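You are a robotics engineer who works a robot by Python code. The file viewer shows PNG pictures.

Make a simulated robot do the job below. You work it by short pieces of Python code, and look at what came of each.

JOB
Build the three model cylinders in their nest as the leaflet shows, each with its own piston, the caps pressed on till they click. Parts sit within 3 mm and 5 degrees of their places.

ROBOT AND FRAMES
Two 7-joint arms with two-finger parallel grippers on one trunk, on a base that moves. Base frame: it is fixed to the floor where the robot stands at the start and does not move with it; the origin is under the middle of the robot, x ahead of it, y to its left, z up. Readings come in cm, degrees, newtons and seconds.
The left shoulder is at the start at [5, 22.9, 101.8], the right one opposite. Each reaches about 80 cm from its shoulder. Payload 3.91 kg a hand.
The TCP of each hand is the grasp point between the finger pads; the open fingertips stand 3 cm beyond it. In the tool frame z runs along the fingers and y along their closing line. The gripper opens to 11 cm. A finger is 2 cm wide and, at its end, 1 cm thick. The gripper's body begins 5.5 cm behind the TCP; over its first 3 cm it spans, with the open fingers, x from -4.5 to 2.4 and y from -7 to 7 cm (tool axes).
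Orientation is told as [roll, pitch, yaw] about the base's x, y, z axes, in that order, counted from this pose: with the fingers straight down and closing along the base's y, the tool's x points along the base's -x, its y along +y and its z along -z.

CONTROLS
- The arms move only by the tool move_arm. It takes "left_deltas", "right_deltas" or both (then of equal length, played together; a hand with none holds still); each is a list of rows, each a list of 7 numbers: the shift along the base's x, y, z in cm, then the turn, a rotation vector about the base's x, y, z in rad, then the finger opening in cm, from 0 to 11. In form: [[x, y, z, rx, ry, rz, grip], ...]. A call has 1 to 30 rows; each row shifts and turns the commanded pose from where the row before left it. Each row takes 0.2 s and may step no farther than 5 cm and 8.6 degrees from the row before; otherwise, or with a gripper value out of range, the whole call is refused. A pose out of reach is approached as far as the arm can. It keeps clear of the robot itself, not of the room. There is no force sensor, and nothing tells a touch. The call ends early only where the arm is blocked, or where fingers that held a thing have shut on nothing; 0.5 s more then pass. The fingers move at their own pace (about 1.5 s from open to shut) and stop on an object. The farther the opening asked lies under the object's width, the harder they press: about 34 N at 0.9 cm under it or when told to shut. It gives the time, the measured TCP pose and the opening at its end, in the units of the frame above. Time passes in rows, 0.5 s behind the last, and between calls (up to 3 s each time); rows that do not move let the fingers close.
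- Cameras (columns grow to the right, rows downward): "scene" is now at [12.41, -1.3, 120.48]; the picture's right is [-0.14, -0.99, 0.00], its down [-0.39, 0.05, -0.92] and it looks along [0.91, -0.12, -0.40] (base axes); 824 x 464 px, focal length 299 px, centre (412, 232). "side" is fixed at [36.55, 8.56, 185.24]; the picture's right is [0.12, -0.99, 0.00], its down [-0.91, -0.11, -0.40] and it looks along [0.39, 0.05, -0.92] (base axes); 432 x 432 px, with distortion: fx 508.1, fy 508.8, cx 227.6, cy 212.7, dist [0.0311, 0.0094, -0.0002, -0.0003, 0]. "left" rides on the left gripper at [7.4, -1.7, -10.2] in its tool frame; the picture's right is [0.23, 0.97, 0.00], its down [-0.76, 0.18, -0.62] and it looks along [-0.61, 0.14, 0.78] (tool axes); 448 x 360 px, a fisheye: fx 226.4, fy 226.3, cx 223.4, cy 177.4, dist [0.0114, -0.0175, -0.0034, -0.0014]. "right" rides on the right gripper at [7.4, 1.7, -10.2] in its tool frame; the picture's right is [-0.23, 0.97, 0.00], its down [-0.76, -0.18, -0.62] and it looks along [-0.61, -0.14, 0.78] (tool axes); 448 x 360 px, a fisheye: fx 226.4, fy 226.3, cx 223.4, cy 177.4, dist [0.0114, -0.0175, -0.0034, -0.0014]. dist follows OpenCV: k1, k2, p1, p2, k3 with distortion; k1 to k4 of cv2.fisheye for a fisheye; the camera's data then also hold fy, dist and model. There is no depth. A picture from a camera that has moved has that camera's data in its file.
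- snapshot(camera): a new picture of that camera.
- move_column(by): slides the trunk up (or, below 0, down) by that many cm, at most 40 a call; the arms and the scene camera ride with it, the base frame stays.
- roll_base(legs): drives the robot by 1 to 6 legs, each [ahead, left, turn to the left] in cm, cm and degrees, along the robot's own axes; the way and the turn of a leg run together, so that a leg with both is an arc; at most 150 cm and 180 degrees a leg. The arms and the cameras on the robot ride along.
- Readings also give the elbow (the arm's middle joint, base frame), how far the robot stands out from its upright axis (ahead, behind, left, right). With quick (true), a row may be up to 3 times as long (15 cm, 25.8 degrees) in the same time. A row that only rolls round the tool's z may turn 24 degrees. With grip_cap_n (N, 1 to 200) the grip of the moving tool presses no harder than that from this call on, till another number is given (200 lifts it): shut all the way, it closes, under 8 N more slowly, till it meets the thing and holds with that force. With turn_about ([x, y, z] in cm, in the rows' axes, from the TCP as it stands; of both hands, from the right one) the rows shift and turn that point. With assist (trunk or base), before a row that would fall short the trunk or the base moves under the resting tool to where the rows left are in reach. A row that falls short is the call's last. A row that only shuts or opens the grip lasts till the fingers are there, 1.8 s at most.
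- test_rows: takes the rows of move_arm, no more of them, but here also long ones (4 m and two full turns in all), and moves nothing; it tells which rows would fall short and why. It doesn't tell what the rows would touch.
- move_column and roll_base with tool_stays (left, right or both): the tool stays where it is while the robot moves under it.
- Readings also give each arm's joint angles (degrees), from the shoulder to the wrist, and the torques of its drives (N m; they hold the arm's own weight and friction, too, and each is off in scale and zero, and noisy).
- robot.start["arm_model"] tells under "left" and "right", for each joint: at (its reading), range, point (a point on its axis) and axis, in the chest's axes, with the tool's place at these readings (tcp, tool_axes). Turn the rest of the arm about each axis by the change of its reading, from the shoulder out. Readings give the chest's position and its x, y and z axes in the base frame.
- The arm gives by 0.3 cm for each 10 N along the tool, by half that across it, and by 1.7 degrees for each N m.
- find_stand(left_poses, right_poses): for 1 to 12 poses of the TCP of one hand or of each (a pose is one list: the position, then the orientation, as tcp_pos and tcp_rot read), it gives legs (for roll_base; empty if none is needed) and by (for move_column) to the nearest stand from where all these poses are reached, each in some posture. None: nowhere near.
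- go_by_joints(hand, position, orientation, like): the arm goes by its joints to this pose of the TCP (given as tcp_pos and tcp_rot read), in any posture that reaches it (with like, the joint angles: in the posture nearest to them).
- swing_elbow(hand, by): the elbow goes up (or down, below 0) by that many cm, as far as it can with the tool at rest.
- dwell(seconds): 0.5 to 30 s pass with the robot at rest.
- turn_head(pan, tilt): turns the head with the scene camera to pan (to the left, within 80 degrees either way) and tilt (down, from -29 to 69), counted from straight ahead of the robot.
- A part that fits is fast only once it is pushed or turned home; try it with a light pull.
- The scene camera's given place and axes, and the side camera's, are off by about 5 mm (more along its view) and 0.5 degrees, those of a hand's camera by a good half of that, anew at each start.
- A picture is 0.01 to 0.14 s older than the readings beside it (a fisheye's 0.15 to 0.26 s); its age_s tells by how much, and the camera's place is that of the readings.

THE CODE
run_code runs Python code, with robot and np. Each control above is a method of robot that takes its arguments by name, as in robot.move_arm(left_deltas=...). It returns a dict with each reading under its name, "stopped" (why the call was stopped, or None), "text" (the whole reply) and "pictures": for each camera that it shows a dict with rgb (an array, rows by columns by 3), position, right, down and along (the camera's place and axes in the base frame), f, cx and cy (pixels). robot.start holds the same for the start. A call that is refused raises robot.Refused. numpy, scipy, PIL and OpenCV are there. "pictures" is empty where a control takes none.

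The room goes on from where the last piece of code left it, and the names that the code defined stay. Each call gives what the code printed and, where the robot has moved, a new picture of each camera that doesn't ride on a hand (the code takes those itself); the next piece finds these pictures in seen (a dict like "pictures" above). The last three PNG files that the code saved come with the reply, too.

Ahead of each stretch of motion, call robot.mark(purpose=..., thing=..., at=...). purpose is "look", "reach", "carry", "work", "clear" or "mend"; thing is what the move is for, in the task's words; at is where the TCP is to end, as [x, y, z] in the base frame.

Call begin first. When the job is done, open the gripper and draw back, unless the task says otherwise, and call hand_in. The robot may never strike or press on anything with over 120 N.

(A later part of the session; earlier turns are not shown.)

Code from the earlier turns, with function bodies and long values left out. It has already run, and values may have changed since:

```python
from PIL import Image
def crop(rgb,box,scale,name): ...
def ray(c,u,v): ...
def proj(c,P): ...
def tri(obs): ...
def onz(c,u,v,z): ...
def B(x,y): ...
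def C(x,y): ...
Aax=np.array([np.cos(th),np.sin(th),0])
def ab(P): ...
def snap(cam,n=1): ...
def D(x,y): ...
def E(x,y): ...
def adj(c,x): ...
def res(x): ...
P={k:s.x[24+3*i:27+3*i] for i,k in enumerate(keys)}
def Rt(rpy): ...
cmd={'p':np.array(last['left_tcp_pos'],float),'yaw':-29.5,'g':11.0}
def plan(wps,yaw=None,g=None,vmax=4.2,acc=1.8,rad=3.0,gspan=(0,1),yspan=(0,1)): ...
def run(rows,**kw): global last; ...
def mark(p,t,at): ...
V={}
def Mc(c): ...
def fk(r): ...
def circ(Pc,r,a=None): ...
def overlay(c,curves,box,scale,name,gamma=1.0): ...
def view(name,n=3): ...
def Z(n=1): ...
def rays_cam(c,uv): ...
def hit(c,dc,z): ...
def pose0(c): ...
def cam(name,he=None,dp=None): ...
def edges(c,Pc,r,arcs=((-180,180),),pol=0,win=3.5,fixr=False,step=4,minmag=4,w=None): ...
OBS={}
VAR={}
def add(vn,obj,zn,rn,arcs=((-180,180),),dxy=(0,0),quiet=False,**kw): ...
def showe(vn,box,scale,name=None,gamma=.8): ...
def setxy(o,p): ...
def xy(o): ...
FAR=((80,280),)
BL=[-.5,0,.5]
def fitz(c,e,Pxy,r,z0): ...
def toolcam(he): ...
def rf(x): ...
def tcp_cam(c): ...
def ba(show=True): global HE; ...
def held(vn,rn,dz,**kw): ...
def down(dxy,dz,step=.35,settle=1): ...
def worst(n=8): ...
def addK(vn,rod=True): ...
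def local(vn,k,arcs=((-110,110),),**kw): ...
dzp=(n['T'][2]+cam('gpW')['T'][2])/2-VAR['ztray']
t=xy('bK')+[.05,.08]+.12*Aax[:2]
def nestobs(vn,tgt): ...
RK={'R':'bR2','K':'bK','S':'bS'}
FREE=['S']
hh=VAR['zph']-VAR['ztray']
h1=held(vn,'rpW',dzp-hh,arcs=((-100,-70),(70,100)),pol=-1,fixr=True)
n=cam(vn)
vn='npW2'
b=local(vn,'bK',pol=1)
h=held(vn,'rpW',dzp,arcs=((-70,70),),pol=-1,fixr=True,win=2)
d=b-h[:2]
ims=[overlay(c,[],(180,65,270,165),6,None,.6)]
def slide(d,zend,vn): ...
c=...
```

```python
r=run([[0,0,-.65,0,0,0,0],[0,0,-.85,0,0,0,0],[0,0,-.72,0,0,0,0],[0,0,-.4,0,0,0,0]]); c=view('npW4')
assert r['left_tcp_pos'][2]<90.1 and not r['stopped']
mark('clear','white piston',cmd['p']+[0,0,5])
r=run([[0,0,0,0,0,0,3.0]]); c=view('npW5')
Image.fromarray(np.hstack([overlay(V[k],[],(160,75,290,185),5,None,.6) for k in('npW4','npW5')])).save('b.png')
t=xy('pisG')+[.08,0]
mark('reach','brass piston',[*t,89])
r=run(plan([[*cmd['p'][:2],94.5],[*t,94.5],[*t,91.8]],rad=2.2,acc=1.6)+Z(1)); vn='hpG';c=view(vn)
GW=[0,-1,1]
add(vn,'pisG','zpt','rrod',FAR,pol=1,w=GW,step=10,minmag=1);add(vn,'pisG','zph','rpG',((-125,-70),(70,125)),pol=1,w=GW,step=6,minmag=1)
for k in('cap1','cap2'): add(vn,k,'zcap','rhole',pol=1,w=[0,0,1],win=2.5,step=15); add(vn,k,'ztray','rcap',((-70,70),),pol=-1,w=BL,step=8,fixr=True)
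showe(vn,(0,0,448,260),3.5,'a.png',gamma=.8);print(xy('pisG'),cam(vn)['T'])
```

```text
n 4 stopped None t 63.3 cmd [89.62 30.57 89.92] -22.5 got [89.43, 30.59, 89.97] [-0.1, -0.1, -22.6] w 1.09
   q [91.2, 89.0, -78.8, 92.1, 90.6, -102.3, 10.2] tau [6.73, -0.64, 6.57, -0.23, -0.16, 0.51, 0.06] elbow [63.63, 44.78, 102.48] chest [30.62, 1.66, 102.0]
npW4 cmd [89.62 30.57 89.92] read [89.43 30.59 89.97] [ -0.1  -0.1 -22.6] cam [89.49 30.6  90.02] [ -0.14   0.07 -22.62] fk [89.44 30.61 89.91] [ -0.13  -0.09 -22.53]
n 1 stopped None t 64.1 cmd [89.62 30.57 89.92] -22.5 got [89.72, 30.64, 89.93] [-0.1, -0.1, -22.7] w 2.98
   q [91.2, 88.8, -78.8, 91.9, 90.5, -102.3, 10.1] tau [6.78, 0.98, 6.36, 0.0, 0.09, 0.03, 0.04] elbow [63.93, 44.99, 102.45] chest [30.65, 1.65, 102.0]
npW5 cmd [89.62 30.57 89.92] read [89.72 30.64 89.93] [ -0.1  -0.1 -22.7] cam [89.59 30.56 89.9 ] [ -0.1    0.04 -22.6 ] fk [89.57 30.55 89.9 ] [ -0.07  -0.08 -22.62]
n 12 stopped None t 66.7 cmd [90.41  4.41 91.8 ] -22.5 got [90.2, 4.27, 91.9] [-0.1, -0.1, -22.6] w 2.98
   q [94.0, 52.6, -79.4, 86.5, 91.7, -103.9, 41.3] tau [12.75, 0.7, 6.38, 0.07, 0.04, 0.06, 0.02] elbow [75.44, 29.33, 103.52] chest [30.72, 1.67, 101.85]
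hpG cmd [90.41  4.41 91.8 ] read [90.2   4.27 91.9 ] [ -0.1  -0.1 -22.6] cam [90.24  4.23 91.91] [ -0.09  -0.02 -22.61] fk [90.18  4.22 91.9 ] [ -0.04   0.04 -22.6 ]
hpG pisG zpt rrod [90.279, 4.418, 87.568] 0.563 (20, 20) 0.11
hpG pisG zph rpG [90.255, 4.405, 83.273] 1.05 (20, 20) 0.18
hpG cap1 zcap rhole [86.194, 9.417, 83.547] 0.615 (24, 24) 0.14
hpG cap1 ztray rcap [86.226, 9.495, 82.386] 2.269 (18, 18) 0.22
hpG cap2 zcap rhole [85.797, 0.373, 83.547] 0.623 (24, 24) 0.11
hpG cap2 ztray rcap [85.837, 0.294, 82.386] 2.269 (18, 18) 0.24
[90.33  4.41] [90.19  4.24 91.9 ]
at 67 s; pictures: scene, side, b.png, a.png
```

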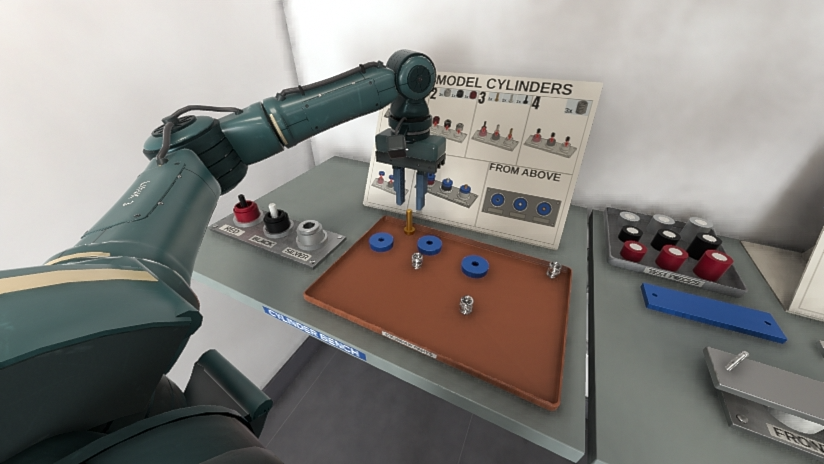

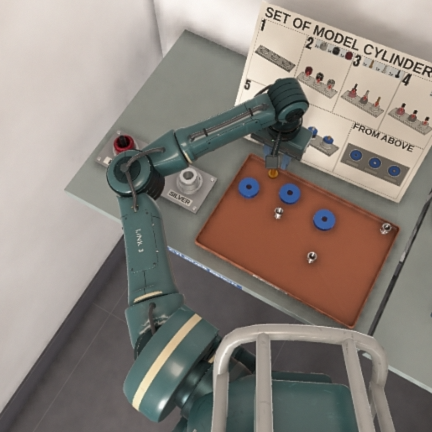

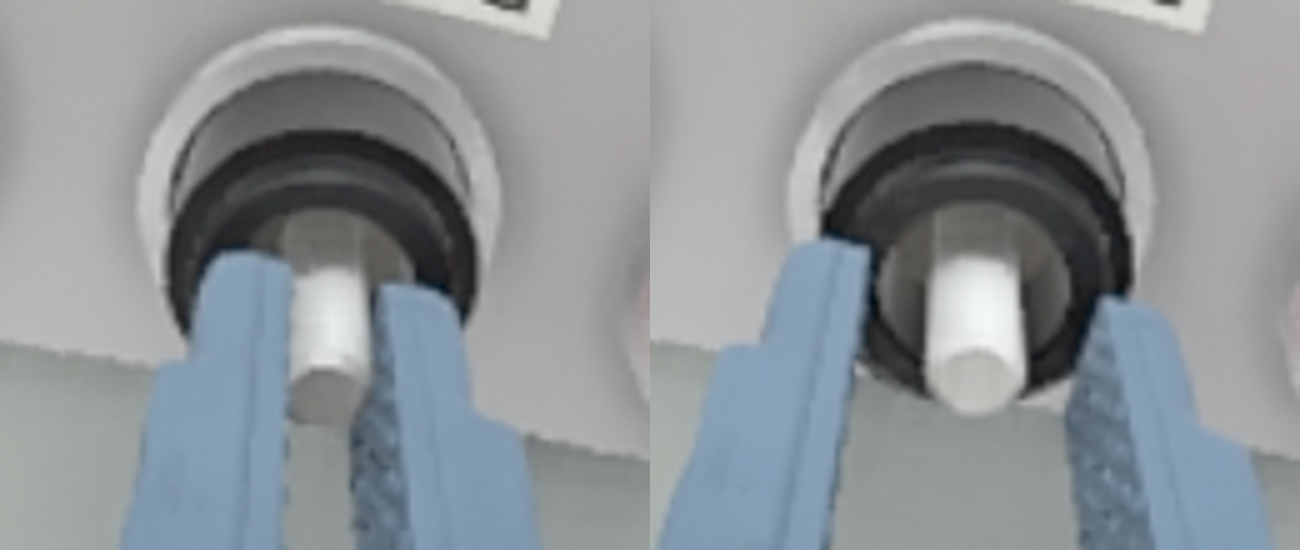

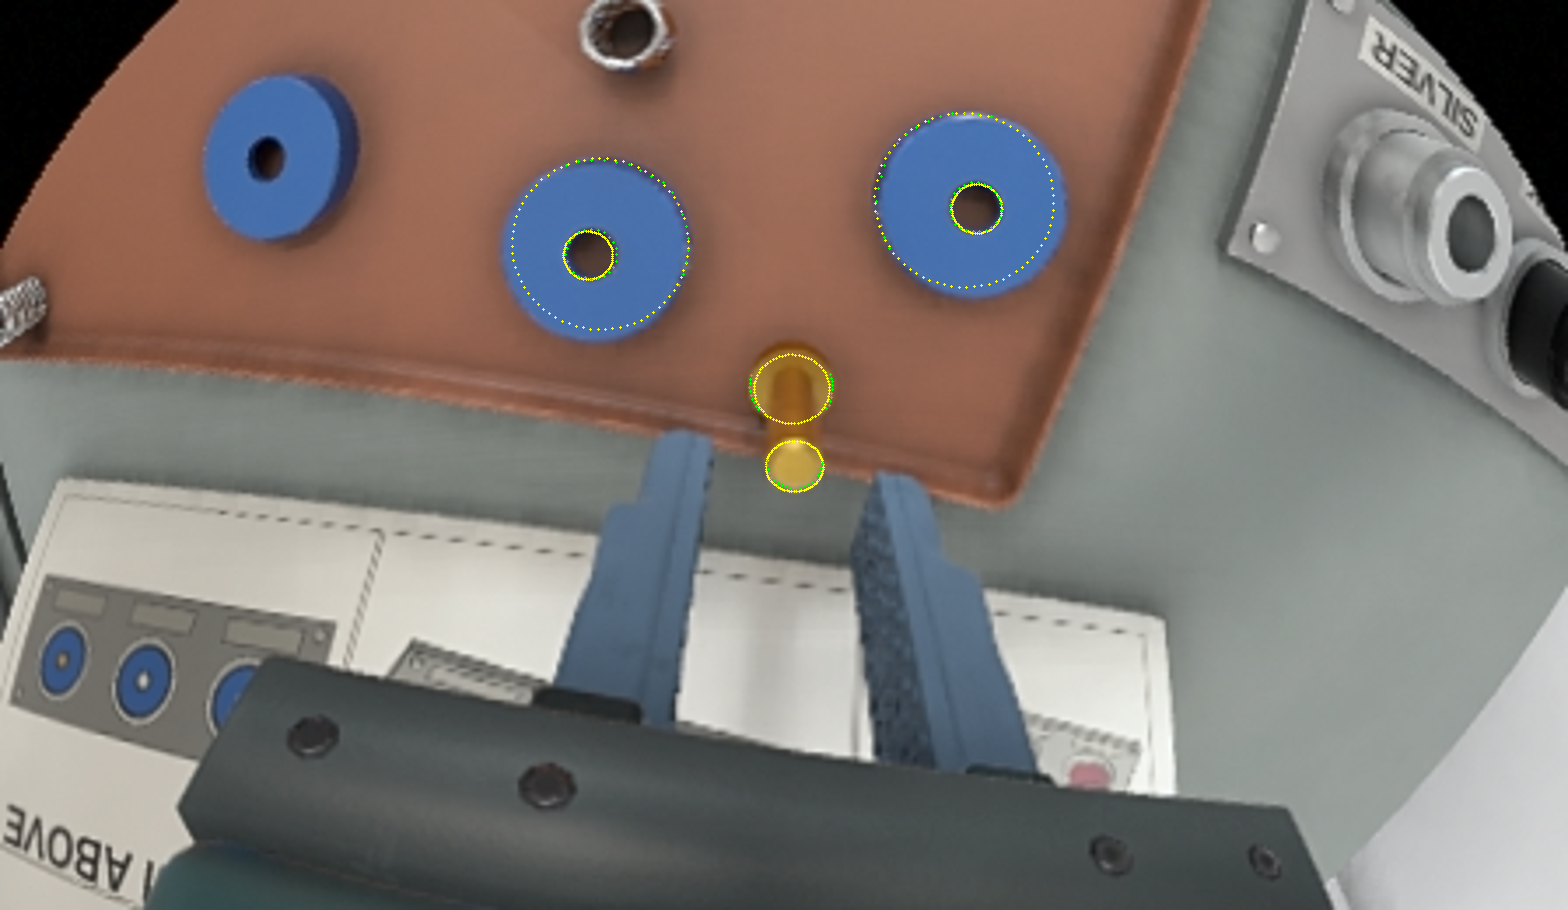

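```python
for k in('cap1','cap2'):
    del OBS[('hpG',k,'ztray','rcap')]; add('hpG',k,'zcap','rcap',FAR,pol=-1,w=BL,step=8)
add('hpG','cap3','zcap','rcap',FAR,pol=-1,w=BL,step=8)
ba(['pisG','rp','cap'])
n=cam('hpG');d=xy('pisG')-n['T'][:2];print(d)
r=run(plan([[*(cmd['p'][:2]+d*.85),88.95]],acc=1.2)); vn='gpG0';c=view(vn)
add(vn,'pisG','zpt','rrod',FAR,pol=1,w=GW,step=10,minmag=1);add(vn,'pisG','zph','rpG',((-125,-70),(70,125)),pol=1,w=GW,step=6,minmag=1)
for k in('cap1','cap2'): add(vn,k,'zcap','rcap',FAR,pol=-1,w=BL,step=8)
ba(False)
n=cam(vn);d=n['R'].T@(np.r_[xy('pisG'),86.5]-n['T']);print(d)
assert abs(d[1])<.16
r=run([[0,0,0,0,0,0,0]],grip_cap_n=20); c=view('gpG')
for k in('cap1','cap2'): add('gpG',k,'zcap','rcap',FAR,pol=-1,w=BL,step=8,quiet=True)
ba(False)
dzp=(cam('gpG0')['T'][2]+cam('gpG')['T'][2])/2-VAR['ztray'];print(dzp)
for vn in('gpG0','gpG'): held(vn,'rpG',dzp,arcs=((-70,70),),pol=1,w=GW,fixr=True,minmag=1)
Image.fromarray(np.hstack([overlay(V[k],[],(170,85,280,175),7,None,.9) for k in('gpG0','gpG')])).save('a.png')
```

```text
hpG cap1 zcap rcap [86.174, 9.399, 83.547] 2.267 (25, 25) 0.1
hpG cap2 zcap rcap [85.771, 0.403, 83.547] 2.27 (25, 25) 0.09
hpG cap3 zcap rcap [80.495, -7.343, 83.547] 2.248 (25, 25) 0.08
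chi2 516.4 HE [ 0.04  0.   -0.01 -0.11  0.02  0.42]
cap1.x=86.203(0.05) cap1.y=9.435(0.03) cap2.x=85.793(0.05) cap2.y=0.297(0.03) cap3.x=80.434(0.05) cap3.y=-7.510(0.04) pisG.x=90.331(0.05) pisG.y=4.377(0.04) rcap=2.274(0.01) rpG=1.047(0.01) rpK=1.429(0.01) rpW=1.259(0.01) zcap=83.511(0.07)
[0.14 0.16]
n 3 stopped None t 67.7 cmd [90.53  4.54 88.95] -22.5 got [90.36, 4.47, 88.96] [0.0, -0.1, -22.7] w 2.98
   q [90.7, 53.8, -80.0, 87.6, 90.1, -100.6, 40.8] tau [12.94, 1.07, 6.51, 0.18, 0.11, 0.02, 0.08] elbow [75.5, 30.11, 102.28] chest [30.71, 1.67, 101.85]
gpG0 cmd [90.53  4.54 88.95] read [90.36  4.47 88.96] [  0.   -0.1 -22.7] cam [90.43  4.51 88.95] [  0.04   0.03 -22.61] fk [90.38  4.57 88.95] [ -0.08   0.1  -22.61]
gpG0 pisG zpt rrod [90.379, 4.406, 87.553] 0.556 (20, 20) 0.16
gpG0 pisG zph rpG [90.344, 4.408, 83.25] 1.059 (20, 20) 0.13
gpG0 cap1 zcap rcap [86.202, 9.463, 83.511] 2.289 (25, 25) 0.14
gpG0 cap2 zcap rcap [85.788, 0.372, 83.511] 2.283 (25, 25) 0.07
chi2 529.6 HE [ 0.04  0.   -0.01 -0.11  0.02  0.41]
[-0.02 -0.1   2.47]
n 1 stopped None t 68.9 cmd [90.53  4.54 88.95] -22.5 got [90.35, 4.47, 88.97] [0.0, -0.1, -22.7] w 1.11
   q [90.7, 53.8, -80.0, 87.7, 90.1, -100.6, 40.8] tau [13.13, 0.78, 6.36, -0.24, 0.06, -0.01, 0.05] elbow [75.5, 30.11, 102.28] chest [30.71, 1.66, 101.85]
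gpG cmd [90.53  4.54 88.95] read [90.35  4.47 88.97] [  0.   -0.1 -22.7] cam [90.43  4.51 88.95] [  0.03   0.02 -22.61] fk [90.34  4.54 88.95] [ -0.07   0.09 -22.71]
chi2 534.9 HE [ 0.04  0.   -0.01 -0.12  0.03  0.41]
6.571559585993484
held [90.62  4.33 82.4 ] 1.055 (35, 35) tool [-0.3  -0.04  6.57]
held [90.49  4.37 82.35] 1.055 (15, 35) tool [-0.2  -0.07  6.57]
at 69 s; pictures: scene, side, a.png
```

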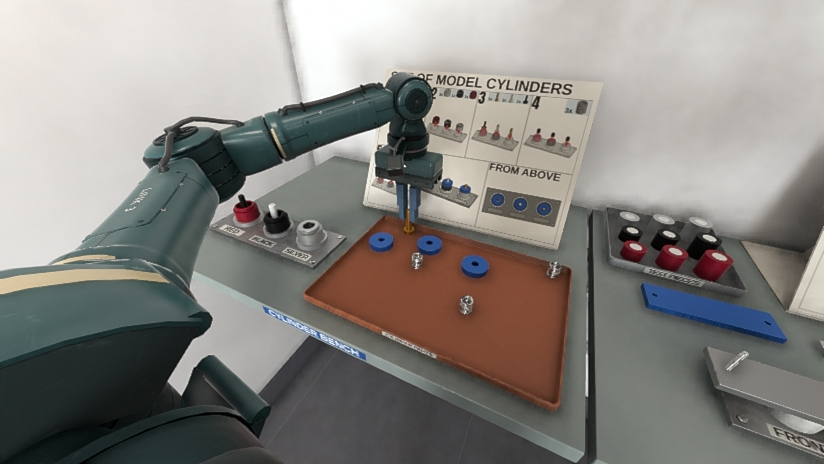

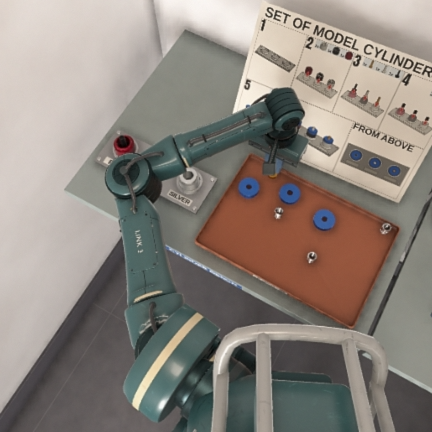

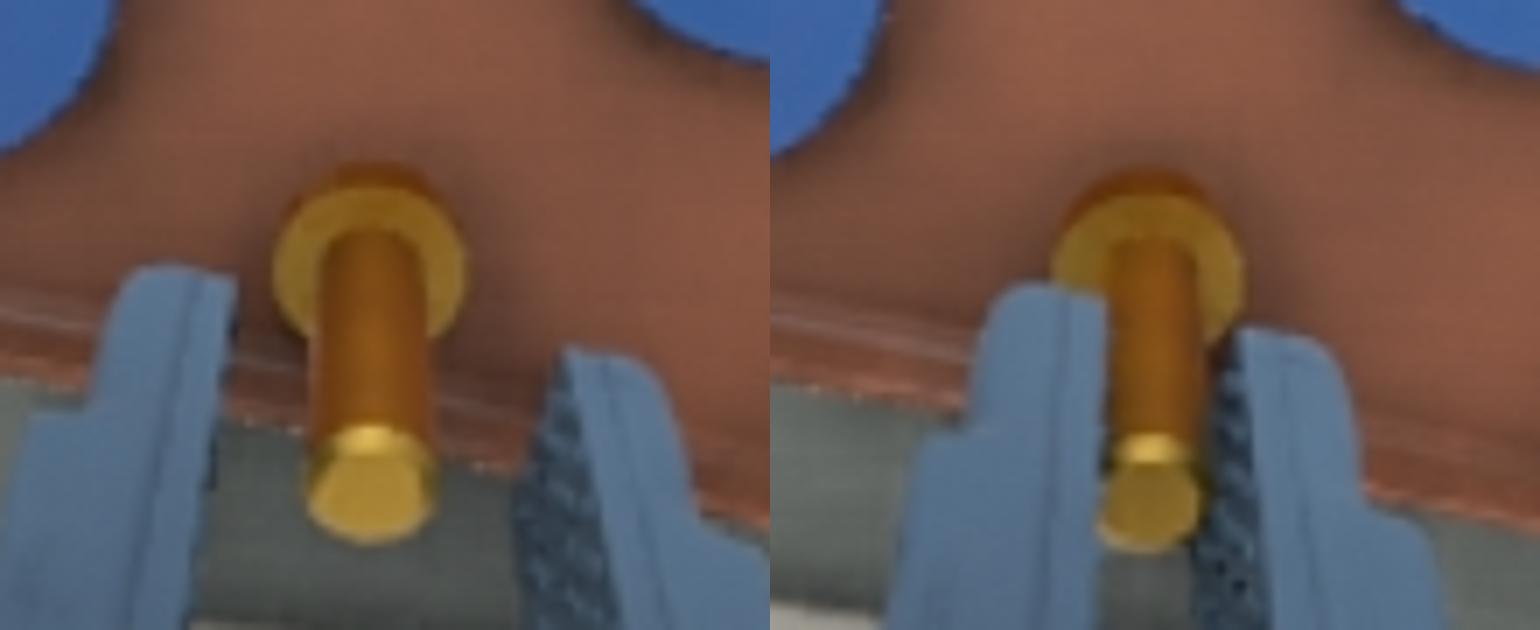

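```python
hh=VAR['zph']-VAR['ztray']
held('gpG','rpG',dzp,arcs=((-70,70),),pol=1,w=[0,0,1],fixr=True,minmag=1);held('gpG','rpG',dzp-hh,arcs=((-85,85),),pol=-1,w=[0,1,0],fixr=True,minmag=1)
t=xy('bS')+[.1,.05]-.07*Aax[:2]
mark('carry','brass piston',[*t,89.85])
r=run(plan([[*cmd['p'][:2],96.5],[*t,96.5],[*t,93.7]],rad=2.5,acc=1.4)+Z(2)); vn='npG'; c=view(vn)
setxy('bK2',xy('bK'));RK['K']='bK2';FREE=[]
def capobs(vn,k): add(vn,k,'zcap','rhole',pol=1,w=[0,0,1],win=2.5,step=15,quiet=True);add(vn,k,'zcap','rcap',FAR,pol=-1,w=BL,step=8,quiet=True)
nestobs(vn,'S'); capobs(vn,'cap1'); b=local(vn,'bS',pol=0,win=2)
h=held(vn,'rpG',dzp,arcs=((-70,70),),pol=1,w=[-1,0,1],fixr=True,win=2);print(b-h[:2])
n=cam(vn);overlay(n,[circ(h,VAR['rpG']),circ([*b,VAR['zbn']],VAR['rboreS']),circ([*b,VAR['zshn']],VAR['rbar'])],(180,65,270,145),12,'a.png',1.2);
```

```text
held [90.44  4.46 82.35] 1.055 (35, 35) tool [-0.13 -0.    6.57]
held [90.39  4.47 83.23] 1.055 (43, 43) tool [-0.07 -0.01  5.69]
n 12 stopped None t 71.4 cmd [86.08 22.94 93.7 ] -22.5 got [85.92, 22.86, 93.68] [0.0, -0.1, -22.7] w 1.11
   q [97.7, 83.8, -78.6, 102.7, 95.3, -108.4, 26.7] tau [8.12, -1.12, 6.43, -0.93, 0.1, -0.04, 0.05] elbow [66.1, 43.55, 103.32] chest [30.76, 1.72, 101.91]
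npG cmd [86.08 22.94 93.7 ] read [85.92 22.86 93.68] [  0.   -0.1 -22.7] cam [85.96 22.88 93.81] [ -0.05   0.07 -22.76] fk [86.   22.94 93.65] [ -0.09   0.07 -22.72]
chi2 549.6 HE [ 0.04  0.   -0.01 -0.11  0.01  0.41]
local bS [86.01 22.8  85.72] (35, 55) map [86.03 22.81]
held [86.06 22.86 87.14] 1.056 (26, 35) tool [-0.11 -0.04  6.57]
[-0.05 -0.06]
at 71 s; pictures: scene, side, a.png
```

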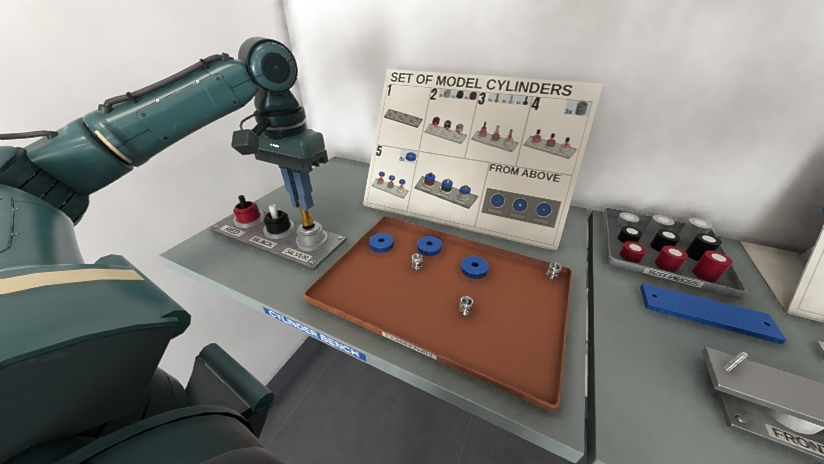

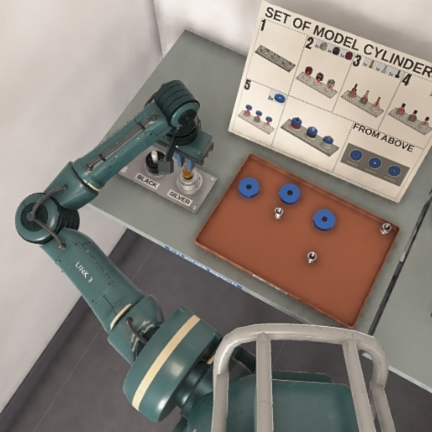

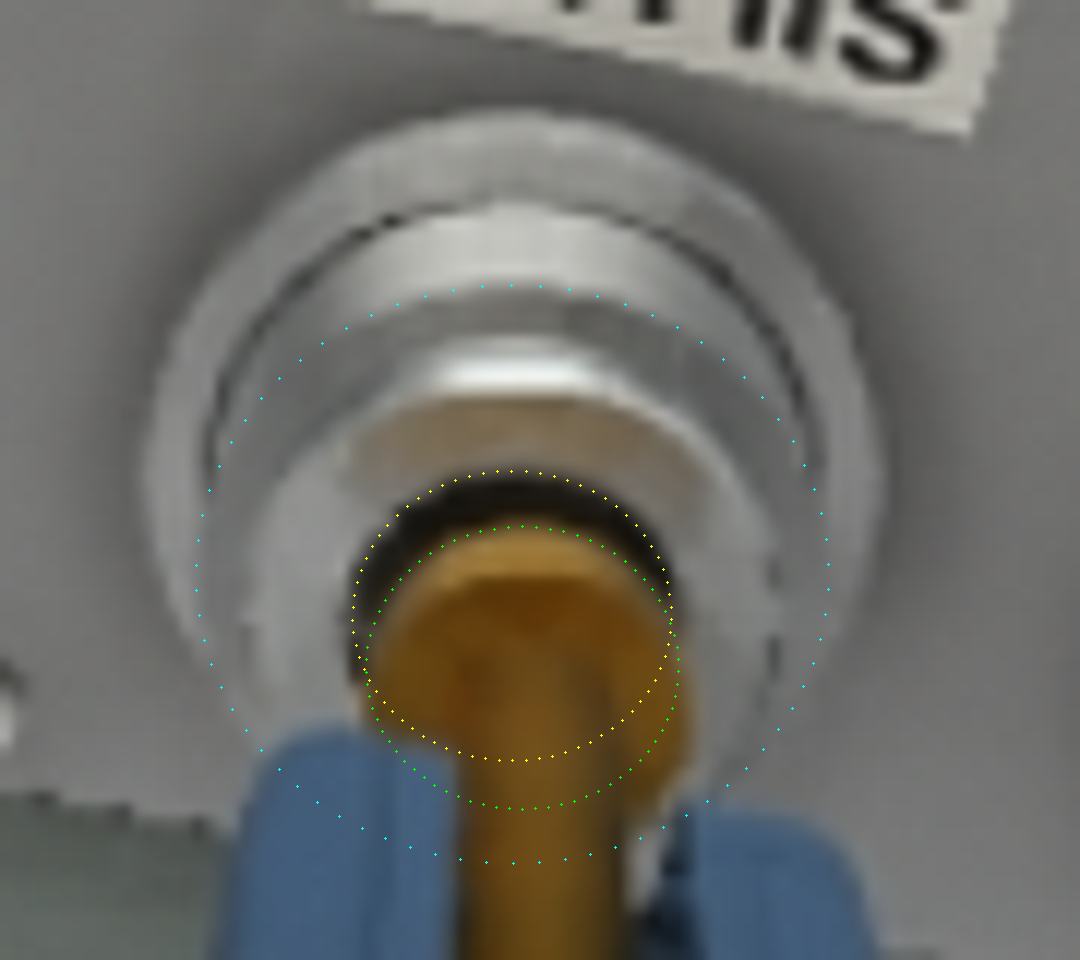

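```python
r=down((-.03,-.08),-.5,step=.3); vn='npG2'; c=view(vn); nestobs(vn,'S');capobs(vn,'cap1'); b=local(vn,'bS',arcs=((-60,60),),pol=1,win=2)
n=cam(vn);f=edges(n,[*b,VAR['zbn']],VAR['rboreS'],((-60,60),),pol=1,fixr=True,win=2);print(f['P'])
h=n['T']+n['R']@np.array([-.1,-.01,dzp]); d=(b+f['P'][:2]+xy('bS'))/3-h[:2];print(h,d)
ims=[overlay(c,[],(180,65,270,165),6,None,1)]
if np.linalg.norm(d)<.065:
    r=run([[d[0]*.7,d[1]*.7,-.25,0,0,0,0],[0,0,-.3,0,0,0,0],[0,0,-.35,0,0,0,0]]); c=view('npG3'); ims.append(overlay(c,[],(180,65,270,165),6,None,1))
Image.fromarray(np.hstack(ims)).save('a.png')
```

```text
n 3 stopped None t 72.1 cmd [86.05 22.86 93.2 ] -22.5 got [85.94, 22.89, 93.1] [-0.1, -0.1, -22.6] w 1.11
   q [97.0, 84.0, -78.9, 103.1, 95.0, -107.5, 26.8] tau [7.45, -1.03, 6.35, -0.35, 0.04, 0.03, 0.06] elbow [65.66, 43.12, 102.84] chest [30.76, 1.71, 101.91]
npG2 cmd [86.05 22.86 93.2 ] read [85.94 22.89 93.1 ] [ -0.1  -0.1 -22.6] cam [86.1 22.8 93.2] [ -0.02   0.1  -22.56] fk [86.   22.87 93.06] [  0.02   0.1  -22.7 ]
chi2 570.6 HE [ 0.04  0.   -0.01 -0.12 -0.    0.4 ]
local bS [86.01 22.77 85.7 ] (23, 30) map [86.02 22.79]
[85.98 22.75 86.31]
[86.08 22.82 86.68] [-0.08 -0.05]
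at 72 s; pictures: scene, side, a.png
```

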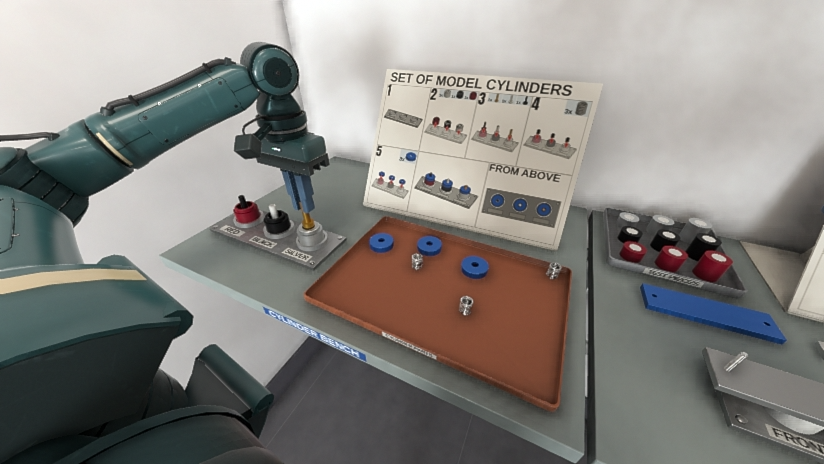

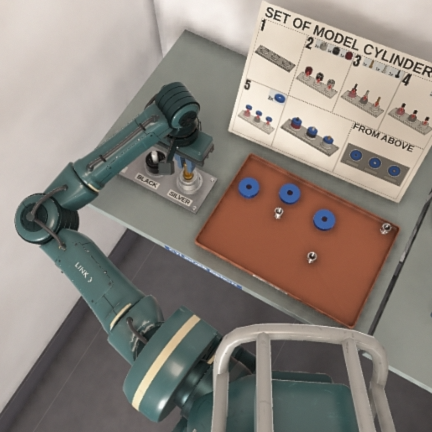

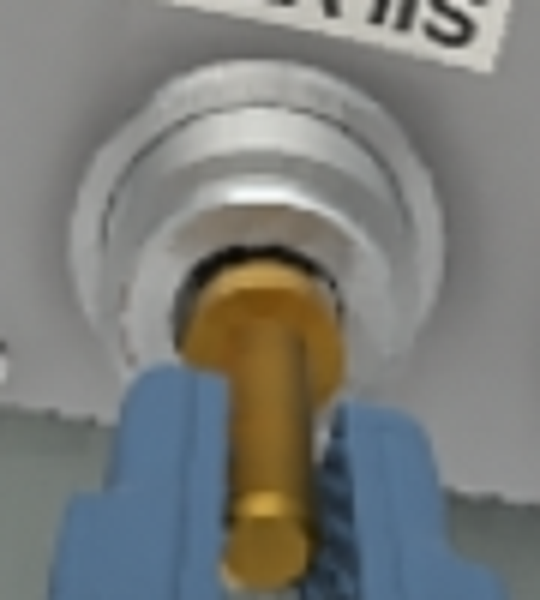

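```python
r=run([[-.08,-.05,-.1,0,0,0,0],[0,0,-.2,0,0,0,0],[0,0,-.25,0,0,0,0],[0,0,-.3,0,0,0,0]]); c=view('npG3'); ims.append(overlay(c,[],(180,65,270,165),6,None,1))
Image.fromarray(np.hstack(ims)).save('a.png')
```

```text
n 4 stopped None t 73.4 cmd [85.97 22.81 92.35] -22.5 got [85.86, 22.87, 92.37] [0.0, -0.2, -22.7] w 1.11
   q [96.1, 84.8, -79.3, 104.1, 94.7, -106.0, 26.9] tau [7.51, 0.13, 6.31, -0.2, 0.23, -0.34, 0.08] elbow [65.49, 43.5, 102.91] chest [30.76, 1.71, 101.91]
npG3 cmd [85.97 22.81 92.35] read [85.86 22.87 92.37] [  0.   -0.2 -22.7] cam [85.89 22.92 92.38] [ -0.02  -0.14 -22.66] fk [85.84 22.9  92.27] [ -0.01  -0.12 -22.67]
at 73 s; pictures: scene, side, a.png
```

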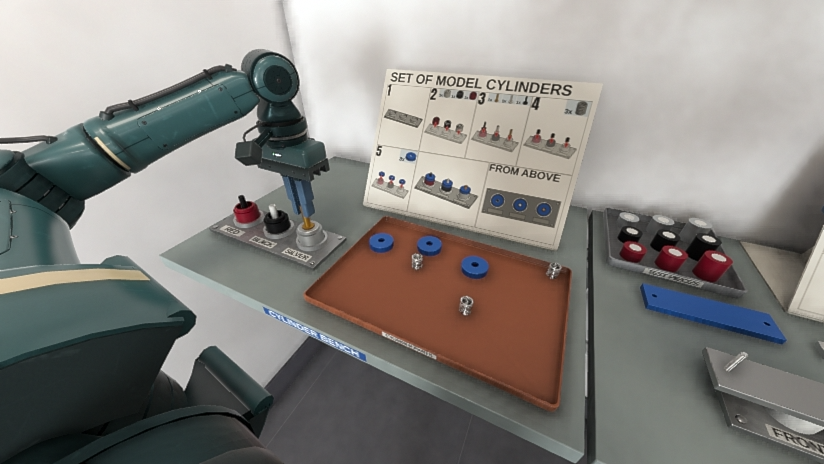

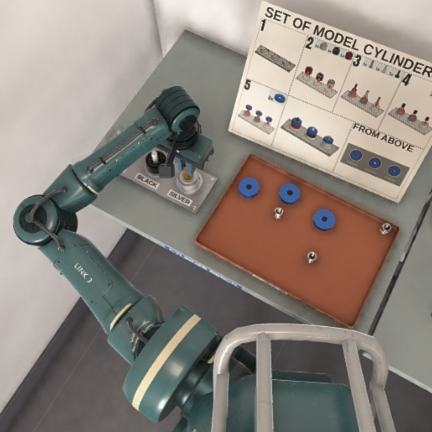

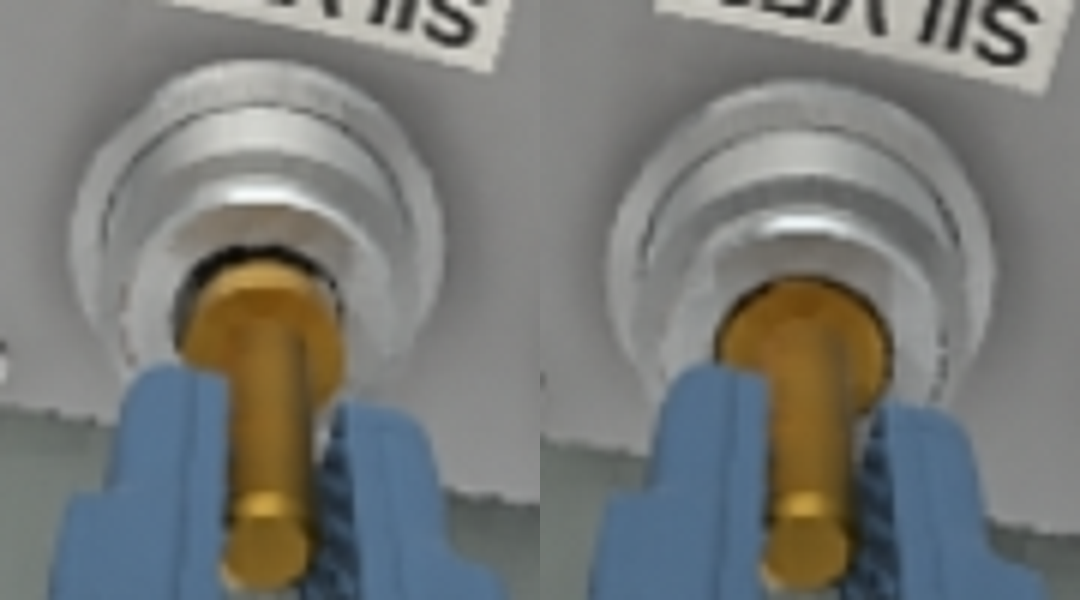

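```python
r=run([[.06,-.02,-.6,0,0,0,0],[0,0,-.8,0,0,0,0],[0,0,-.68,0,0,0,0],[0,0,-.38,0,0,0,0]]); c=view('npG4')
assert r['left_tcp_pos'][2]<90.15 and not r['stopped']
mark('clear','brass piston',cmd['p']+[0,0,5])
r=run([[0,0,0,0,0,0,3.2]]); c=view('npG5')
overlay(c,[],(60,50,448,220),4,'b.png',.7)
VAR.update(zsp=84.65,rsp=.9)
for k in('sp1','sp2','sp3'): setxy(k,P[k]+[.15,-.05,0])
SW=[1,0,-1]
L=[('hR','sp1'),('hR','sp2'),('hR','sp3'),('gR1','sp1'),('gR1','sp2'),('hpK','sp1'),('hpK','sp2'),('hpK','sp3'),('hS','sp1'),('hpG','sp1'),('gpK0','sp2'),('l1','sp3')]
for vn,k in L: add(vn,k,'zsp','rsp',((85,275),),pol=1,w=SW,step=8,win=3)
ba(['sp'])
ims=[]
for vn,k in L:
    u,v=proj(cam(vn),[*xy(k),83.7])[0].astype(int); v=max(v,25); n=cam(vn)
    ims.append(overlay(n,[circ([*xy(k),VAR['zsp']],VAR['rsp'])[::2],circ([*xy(k),VAR['ztray']],VAR['rsp'])[::2]],(u-25,v-25,u+25,v+25),7,None))
Image.fromarray(np.vstack([np.hstack(ims[i:i+4]) for i in(0,4,8)])).save('a.png')
```

```text
n 4 stopped None t 74.5 cmd [86.03 22.79 89.89] -22.5 got [85.97, 22.87, 89.91] [-0.1, -0.1, -22.6] w 1.11
   q [93.4, 85.7, -80.7, 105.0, 93.6, -102.1, 26.6] tau [6.92, -0.26, 6.17, -0.23, 0.08, -0.08, 0.05] elbow [65.55, 44.02, 102.32] chest [30.76, 1.72, 101.91]
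npG4 cmd [86.03 22.79 89.89] read [85.97 22.87 89.91] [ -0.1  -0.1 -22.6] cam [86.03 22.86 89.85] [ -0.1    0.02 -22.71] fk [85.94 22.91 89.94] [ -0.06  -0.06 -22.66]
n 1 stopped None t 75.2 cmd [86.03 22.79 89.89] -22.5 got [85.8, 22.96, 90.02] [-0.1, -0.1, -22.6] w 3.17
   q [93.3, 85.9, -80.7, 105.2, 93.7, -102.1, 26.7] tau [7.52, -0.24, 6.23, -0.82, 0.09, -0.02, 0.03] elbow [65.27, 43.64, 102.77] chest [30.75, 1.72, 101.91]
npG5 cmd [86.03 22.79 89.89] read [85.8  22.96 90.02] [ -0.1  -0.1 -22.6] cam [85.69 22.9  89.91] [ -0.06   0.05 -22.49] fk [85.8  22.97 89.88] [ -0.1    0.07 -22.58]
hR sp1 zsp rsp [80.601, 2.28, 84.65] 0.889 (24, 24) 0.09
hR sp2 zsp rsp [71.393, -5.277, 84.65] 0.907 (24, 24) 0.2
hR sp3 zsp rsp [79.5, -20.399, 84.65] 0.988 (12, 24) 0.32
gR1 sp1 zsp rsp [80.611, 2.279, 84.65] 0.864 (24, 24) 0.13
gR1 sp2 zsp rsp [71.403, -5.308, 84.65] 0.88 (19, 24) 0.18
hpK sp1 zsp rsp [80.564, 2.469, 84.65] 0.946 (16, 24) 0.19
hpK sp2 zsp rsp [71.415, -5.125, 84.65] 0.871 (22, 24) 0.15
hpK sp3 zsp rsp [79.118, -20.537, 84.65] 0.292 (14, 24) 0.02
hS sp1 zsp rsp [80.578, 2.416, 84.65] 0.929 (13, 24) 0.16
hpG sp1 zsp rsp [80.733, 2.418, 84.65] 0.892 (15, 24) 0.15
gpK0 sp2 zsp rsp [71.396, -5.078, 84.65] 0.877 (24, 24) 0.13
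l1 sp3 zsp rsp [79.496, -20.416, 84.65] 0.834 (21, 24) 0.23
chi2 651.2 HE [ 0.04  0.   -0.01 -0.15 -0.04  0.38]
rsp=0.921(0.01) sp1.x=80.746(0.05) sp1.y=2.392(0.03) sp2.x=71.457(0.04) sp2.y=-5.231(0.03) sp3.x=79.696(0.06) sp3.y=-20.485(0.04) zsp=84.483(0.06)
at 75 s; pictures: scene, side, b.png, a.png
```

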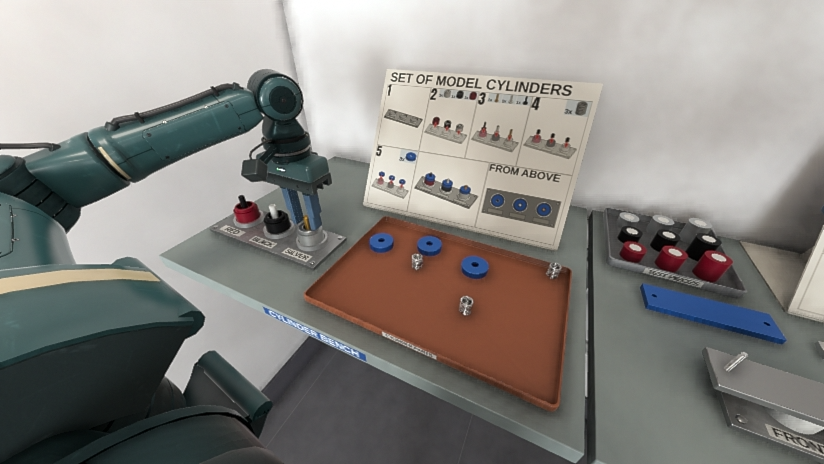

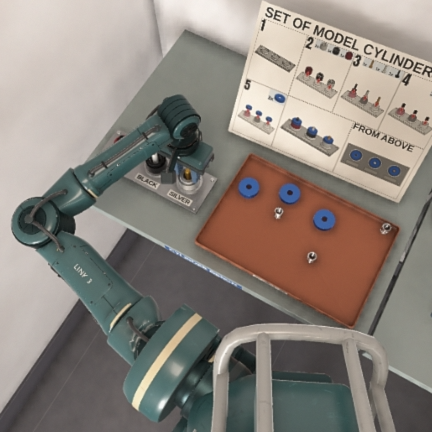

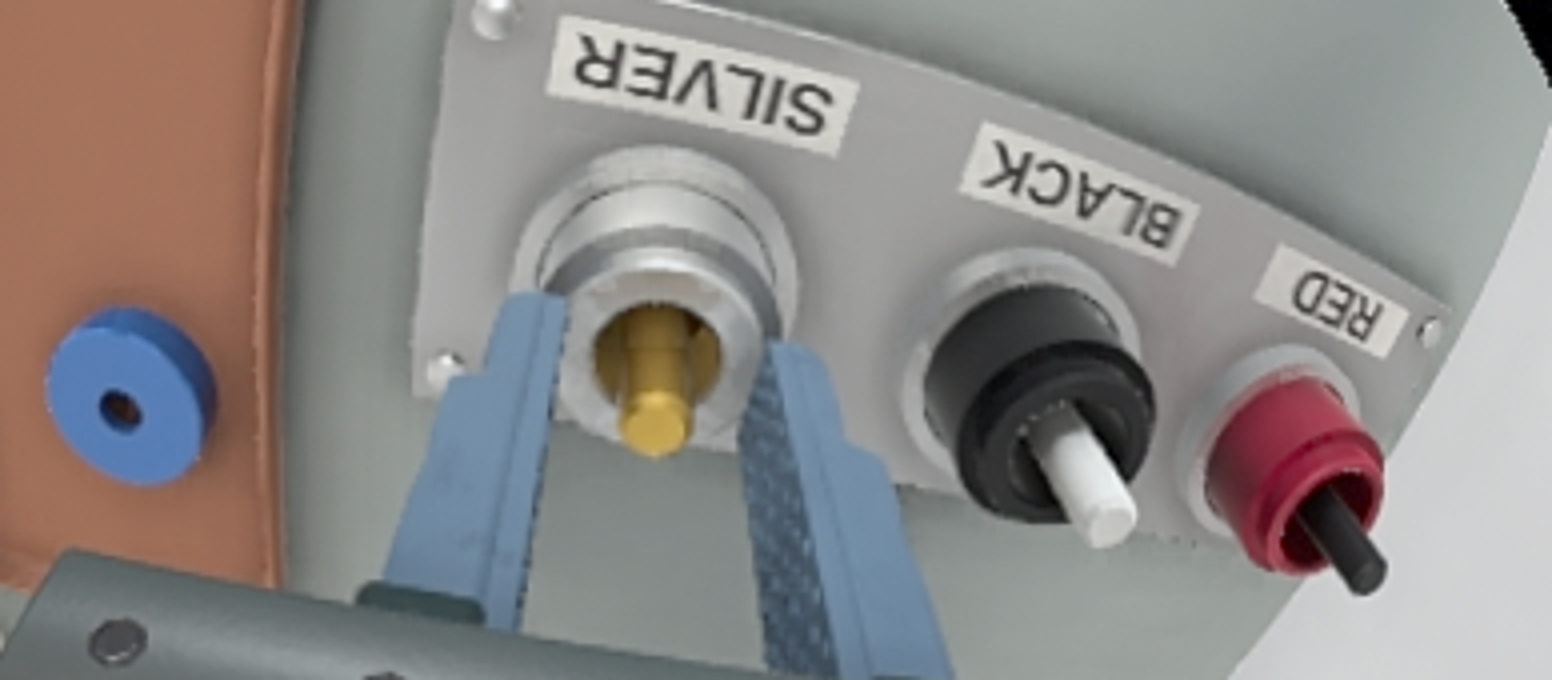

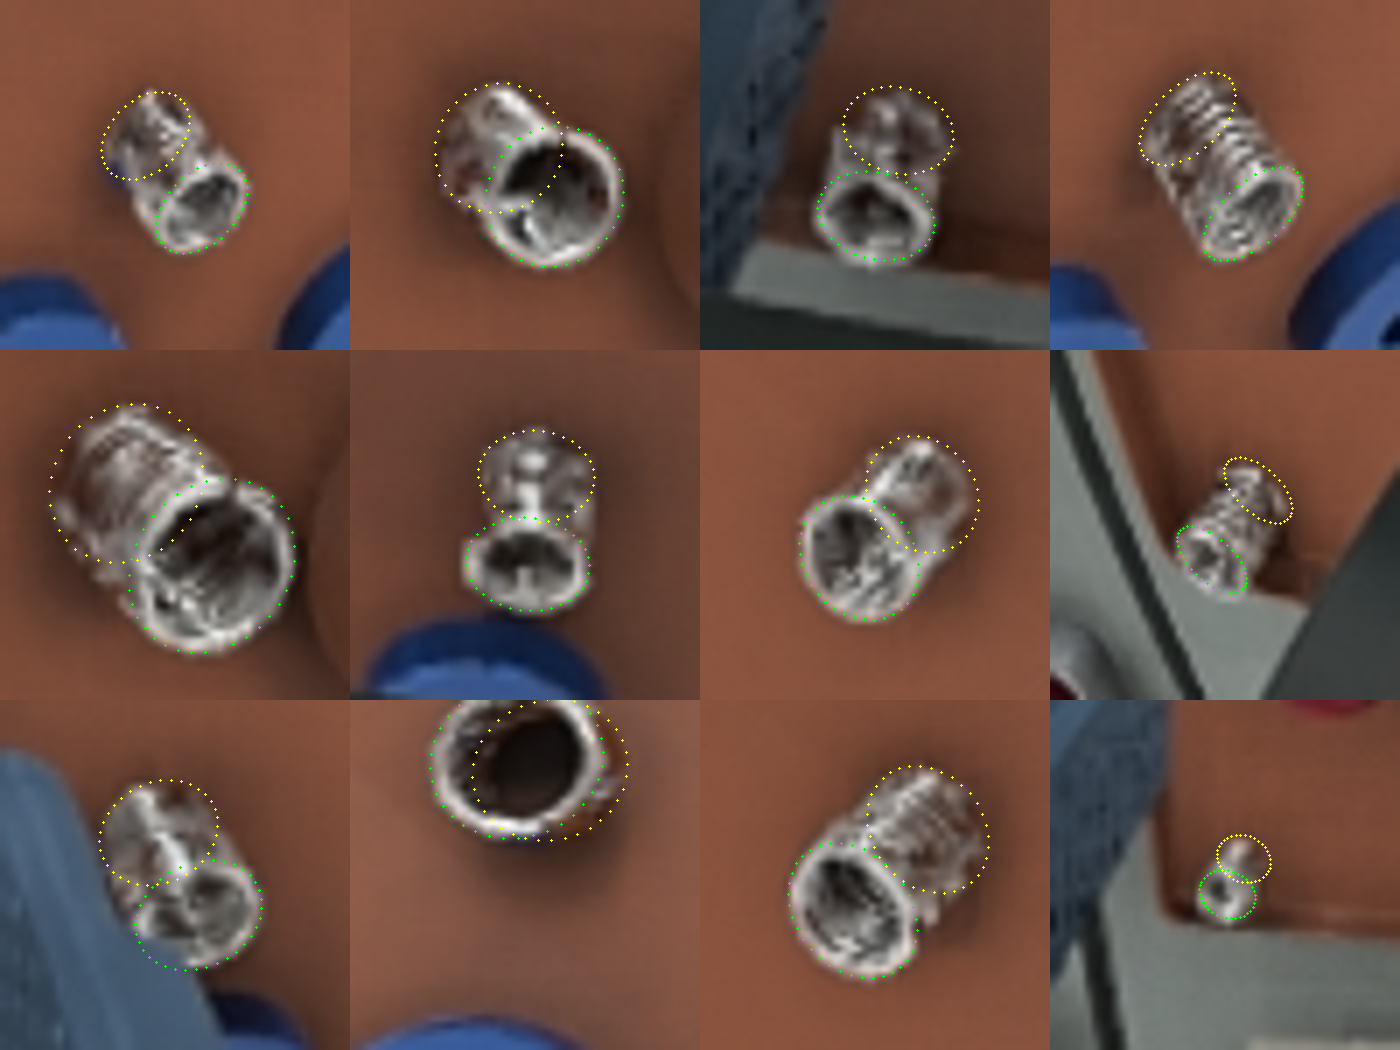

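```python
for k in [k for k in OBS if k[1].startswith('sp')]: del OBS[k]
VAR['zrn']=88.4
for k,b in(('rR','bR2'),('rK','bK2'),('rS','bS')): setxy(k,xy(b))
setxy('bS2',xy('bS'));RK['S']='bS2'
vn='npG5';nestobs(vn,'S');capobs(vn,'cap1');add(vn,'bS2','zshn','rbar',((-60,60),),pol=1,win=3,fixr=True)
add(vn,'rS','zrn','rrod',FAR,pol=1,w=[-1,0,1],step=10)
for vn in('npG','npG2','npG5'):
    add(vn,'rK','zrn','rrod',((95,265),),pol=-1,step=10);add(vn,'rR','zrn','rrod',((95,265),),pol=1,step=10)
for vn in('npW','npW2'): add(vn,'rR','zrn','rrod',((95,265),),pol=1,w=[1,0,0],step=10)
ba(['bR2','bK2','bS2','rR','rK','rS','zrn','zshn'])
t=xy('sp1')+[.15,.1]
mark('reach','spring',[*t,86.65])
r=run(plan([[*cmd['p'][:2],94],[*t,93],[*t,89.0]],rad=2,acc=1.6)+Z(1)); vn='hs1';c=view(vn)
def spr(vn,k,ax=None):
    n=cam(vn); f=edges(n,[*xy(k),VAR['zsp']],VAR['rsp'],((75,285),),pol=1,w=SW,step=6,fixr=True); d=f['P']-n['T']; print(k,f['P'],f['n'],'map',xy(k),'d',d,'tool',n['R'].T@d); return f['P'],d
p,d=spr(vn,'sp1')
overlay(cam(vn),[circ(p,VAR['rsp'])[::2]],(100,60,350,220),5,'a.png');
```

```text
npG5 bS2 zshn rbar [85.97, 22.856, 85.709] 2.282 (30, 30) 0.15
npG5 rS zrn rrod [86.026, 22.81, 88.4] 0.541 (20, 20) 0.16
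npG rK zrn rrod [89.42, 30.697, 88.4] 0.574 (17, 17) 0.21
npG rR zrn rrod [92.645, 38.535, 88.4] 0.508 (17, 17) 0.11
npG2 rK zrn rrod [89.443, 30.639, 88.4] 0.588 (17, 17) 0.17
npG2 rR zrn rrod [92.619, 38.538, 88.4] 0.487 (17, 17) 0.17
npG5 rK zrn rrod [89.436, 30.801, 88.4] 0.582 (15, 17) 0.13
npG5 rR zrn rrod [92.647, 38.755, 88.4] 0.489 (17, 17) 0.17
npW rR zrn rrod [92.497, 38.397, 88.4] 0.574 (17, 17) 0.17
npW2 rR zrn rrod [92.455, 38.361, 88.4] 0.577 (17, 17) 0.24
chi2 628.7 HE [ 0.04  0.   -0.01 -0.11 -0.02  0.39]
bK2.x=89.305(0.06) bK2.y=30.623(0.04) bR2.x=92.449(0.06) bR2.y=38.425(0.04) bS2.x=85.996(0.05) bS2.y=22.767(0.04) barK.x=74.836(0.04) barK.y=14.200(0.03) barR.x=72.563(0.05) barR.y=-13.469(0.03) barS.x=72.370(0.04) barS.y=-0.557(0.03) rK.x=89.302(0.06) rK.y=30.612(0.04) rR.x=92.367(0.06) rR.y=38.337(0.05) rS.x=85.885(0.05) rS.y=22.755(0.04) zrn=88.541(0.08) zshn=85.700(0.07)
n 11 stopped None t 77.7 cmd [80.9   2.49 89.  ] -22.5 got [80.67, 2.57, 89.1] [-0.1, -0.1, -22.7] w 3.17
   q [93.6, 56.8, -83.6, 109.4, 95.0, -98.1, 60.0] tau [11.1, -0.17, 6.28, -1.1, 0.07, 0.02, 0.04] elbow [74.8, 31.43, 103.55] chest [30.75, 1.55, 102.22]
hs1 cmd [80.9   2.49 89.  ] read [80.67  2.57 89.1 ] [ -0.1  -0.1 -22.7] cam [80.56  2.35 89.09] [  0.    -0.03 -22.59] fk [80.62  2.25 89.07] [ -0.08  -0.08 -22.62]
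sp1 [80.84  2.34 84.48] (35, 35) map [80.75  2.39] d [ 0.24 -0.05 -4.61] tool [-0.24  0.05  4.61]
at 78 s; pictures: scene, side, a.png
```

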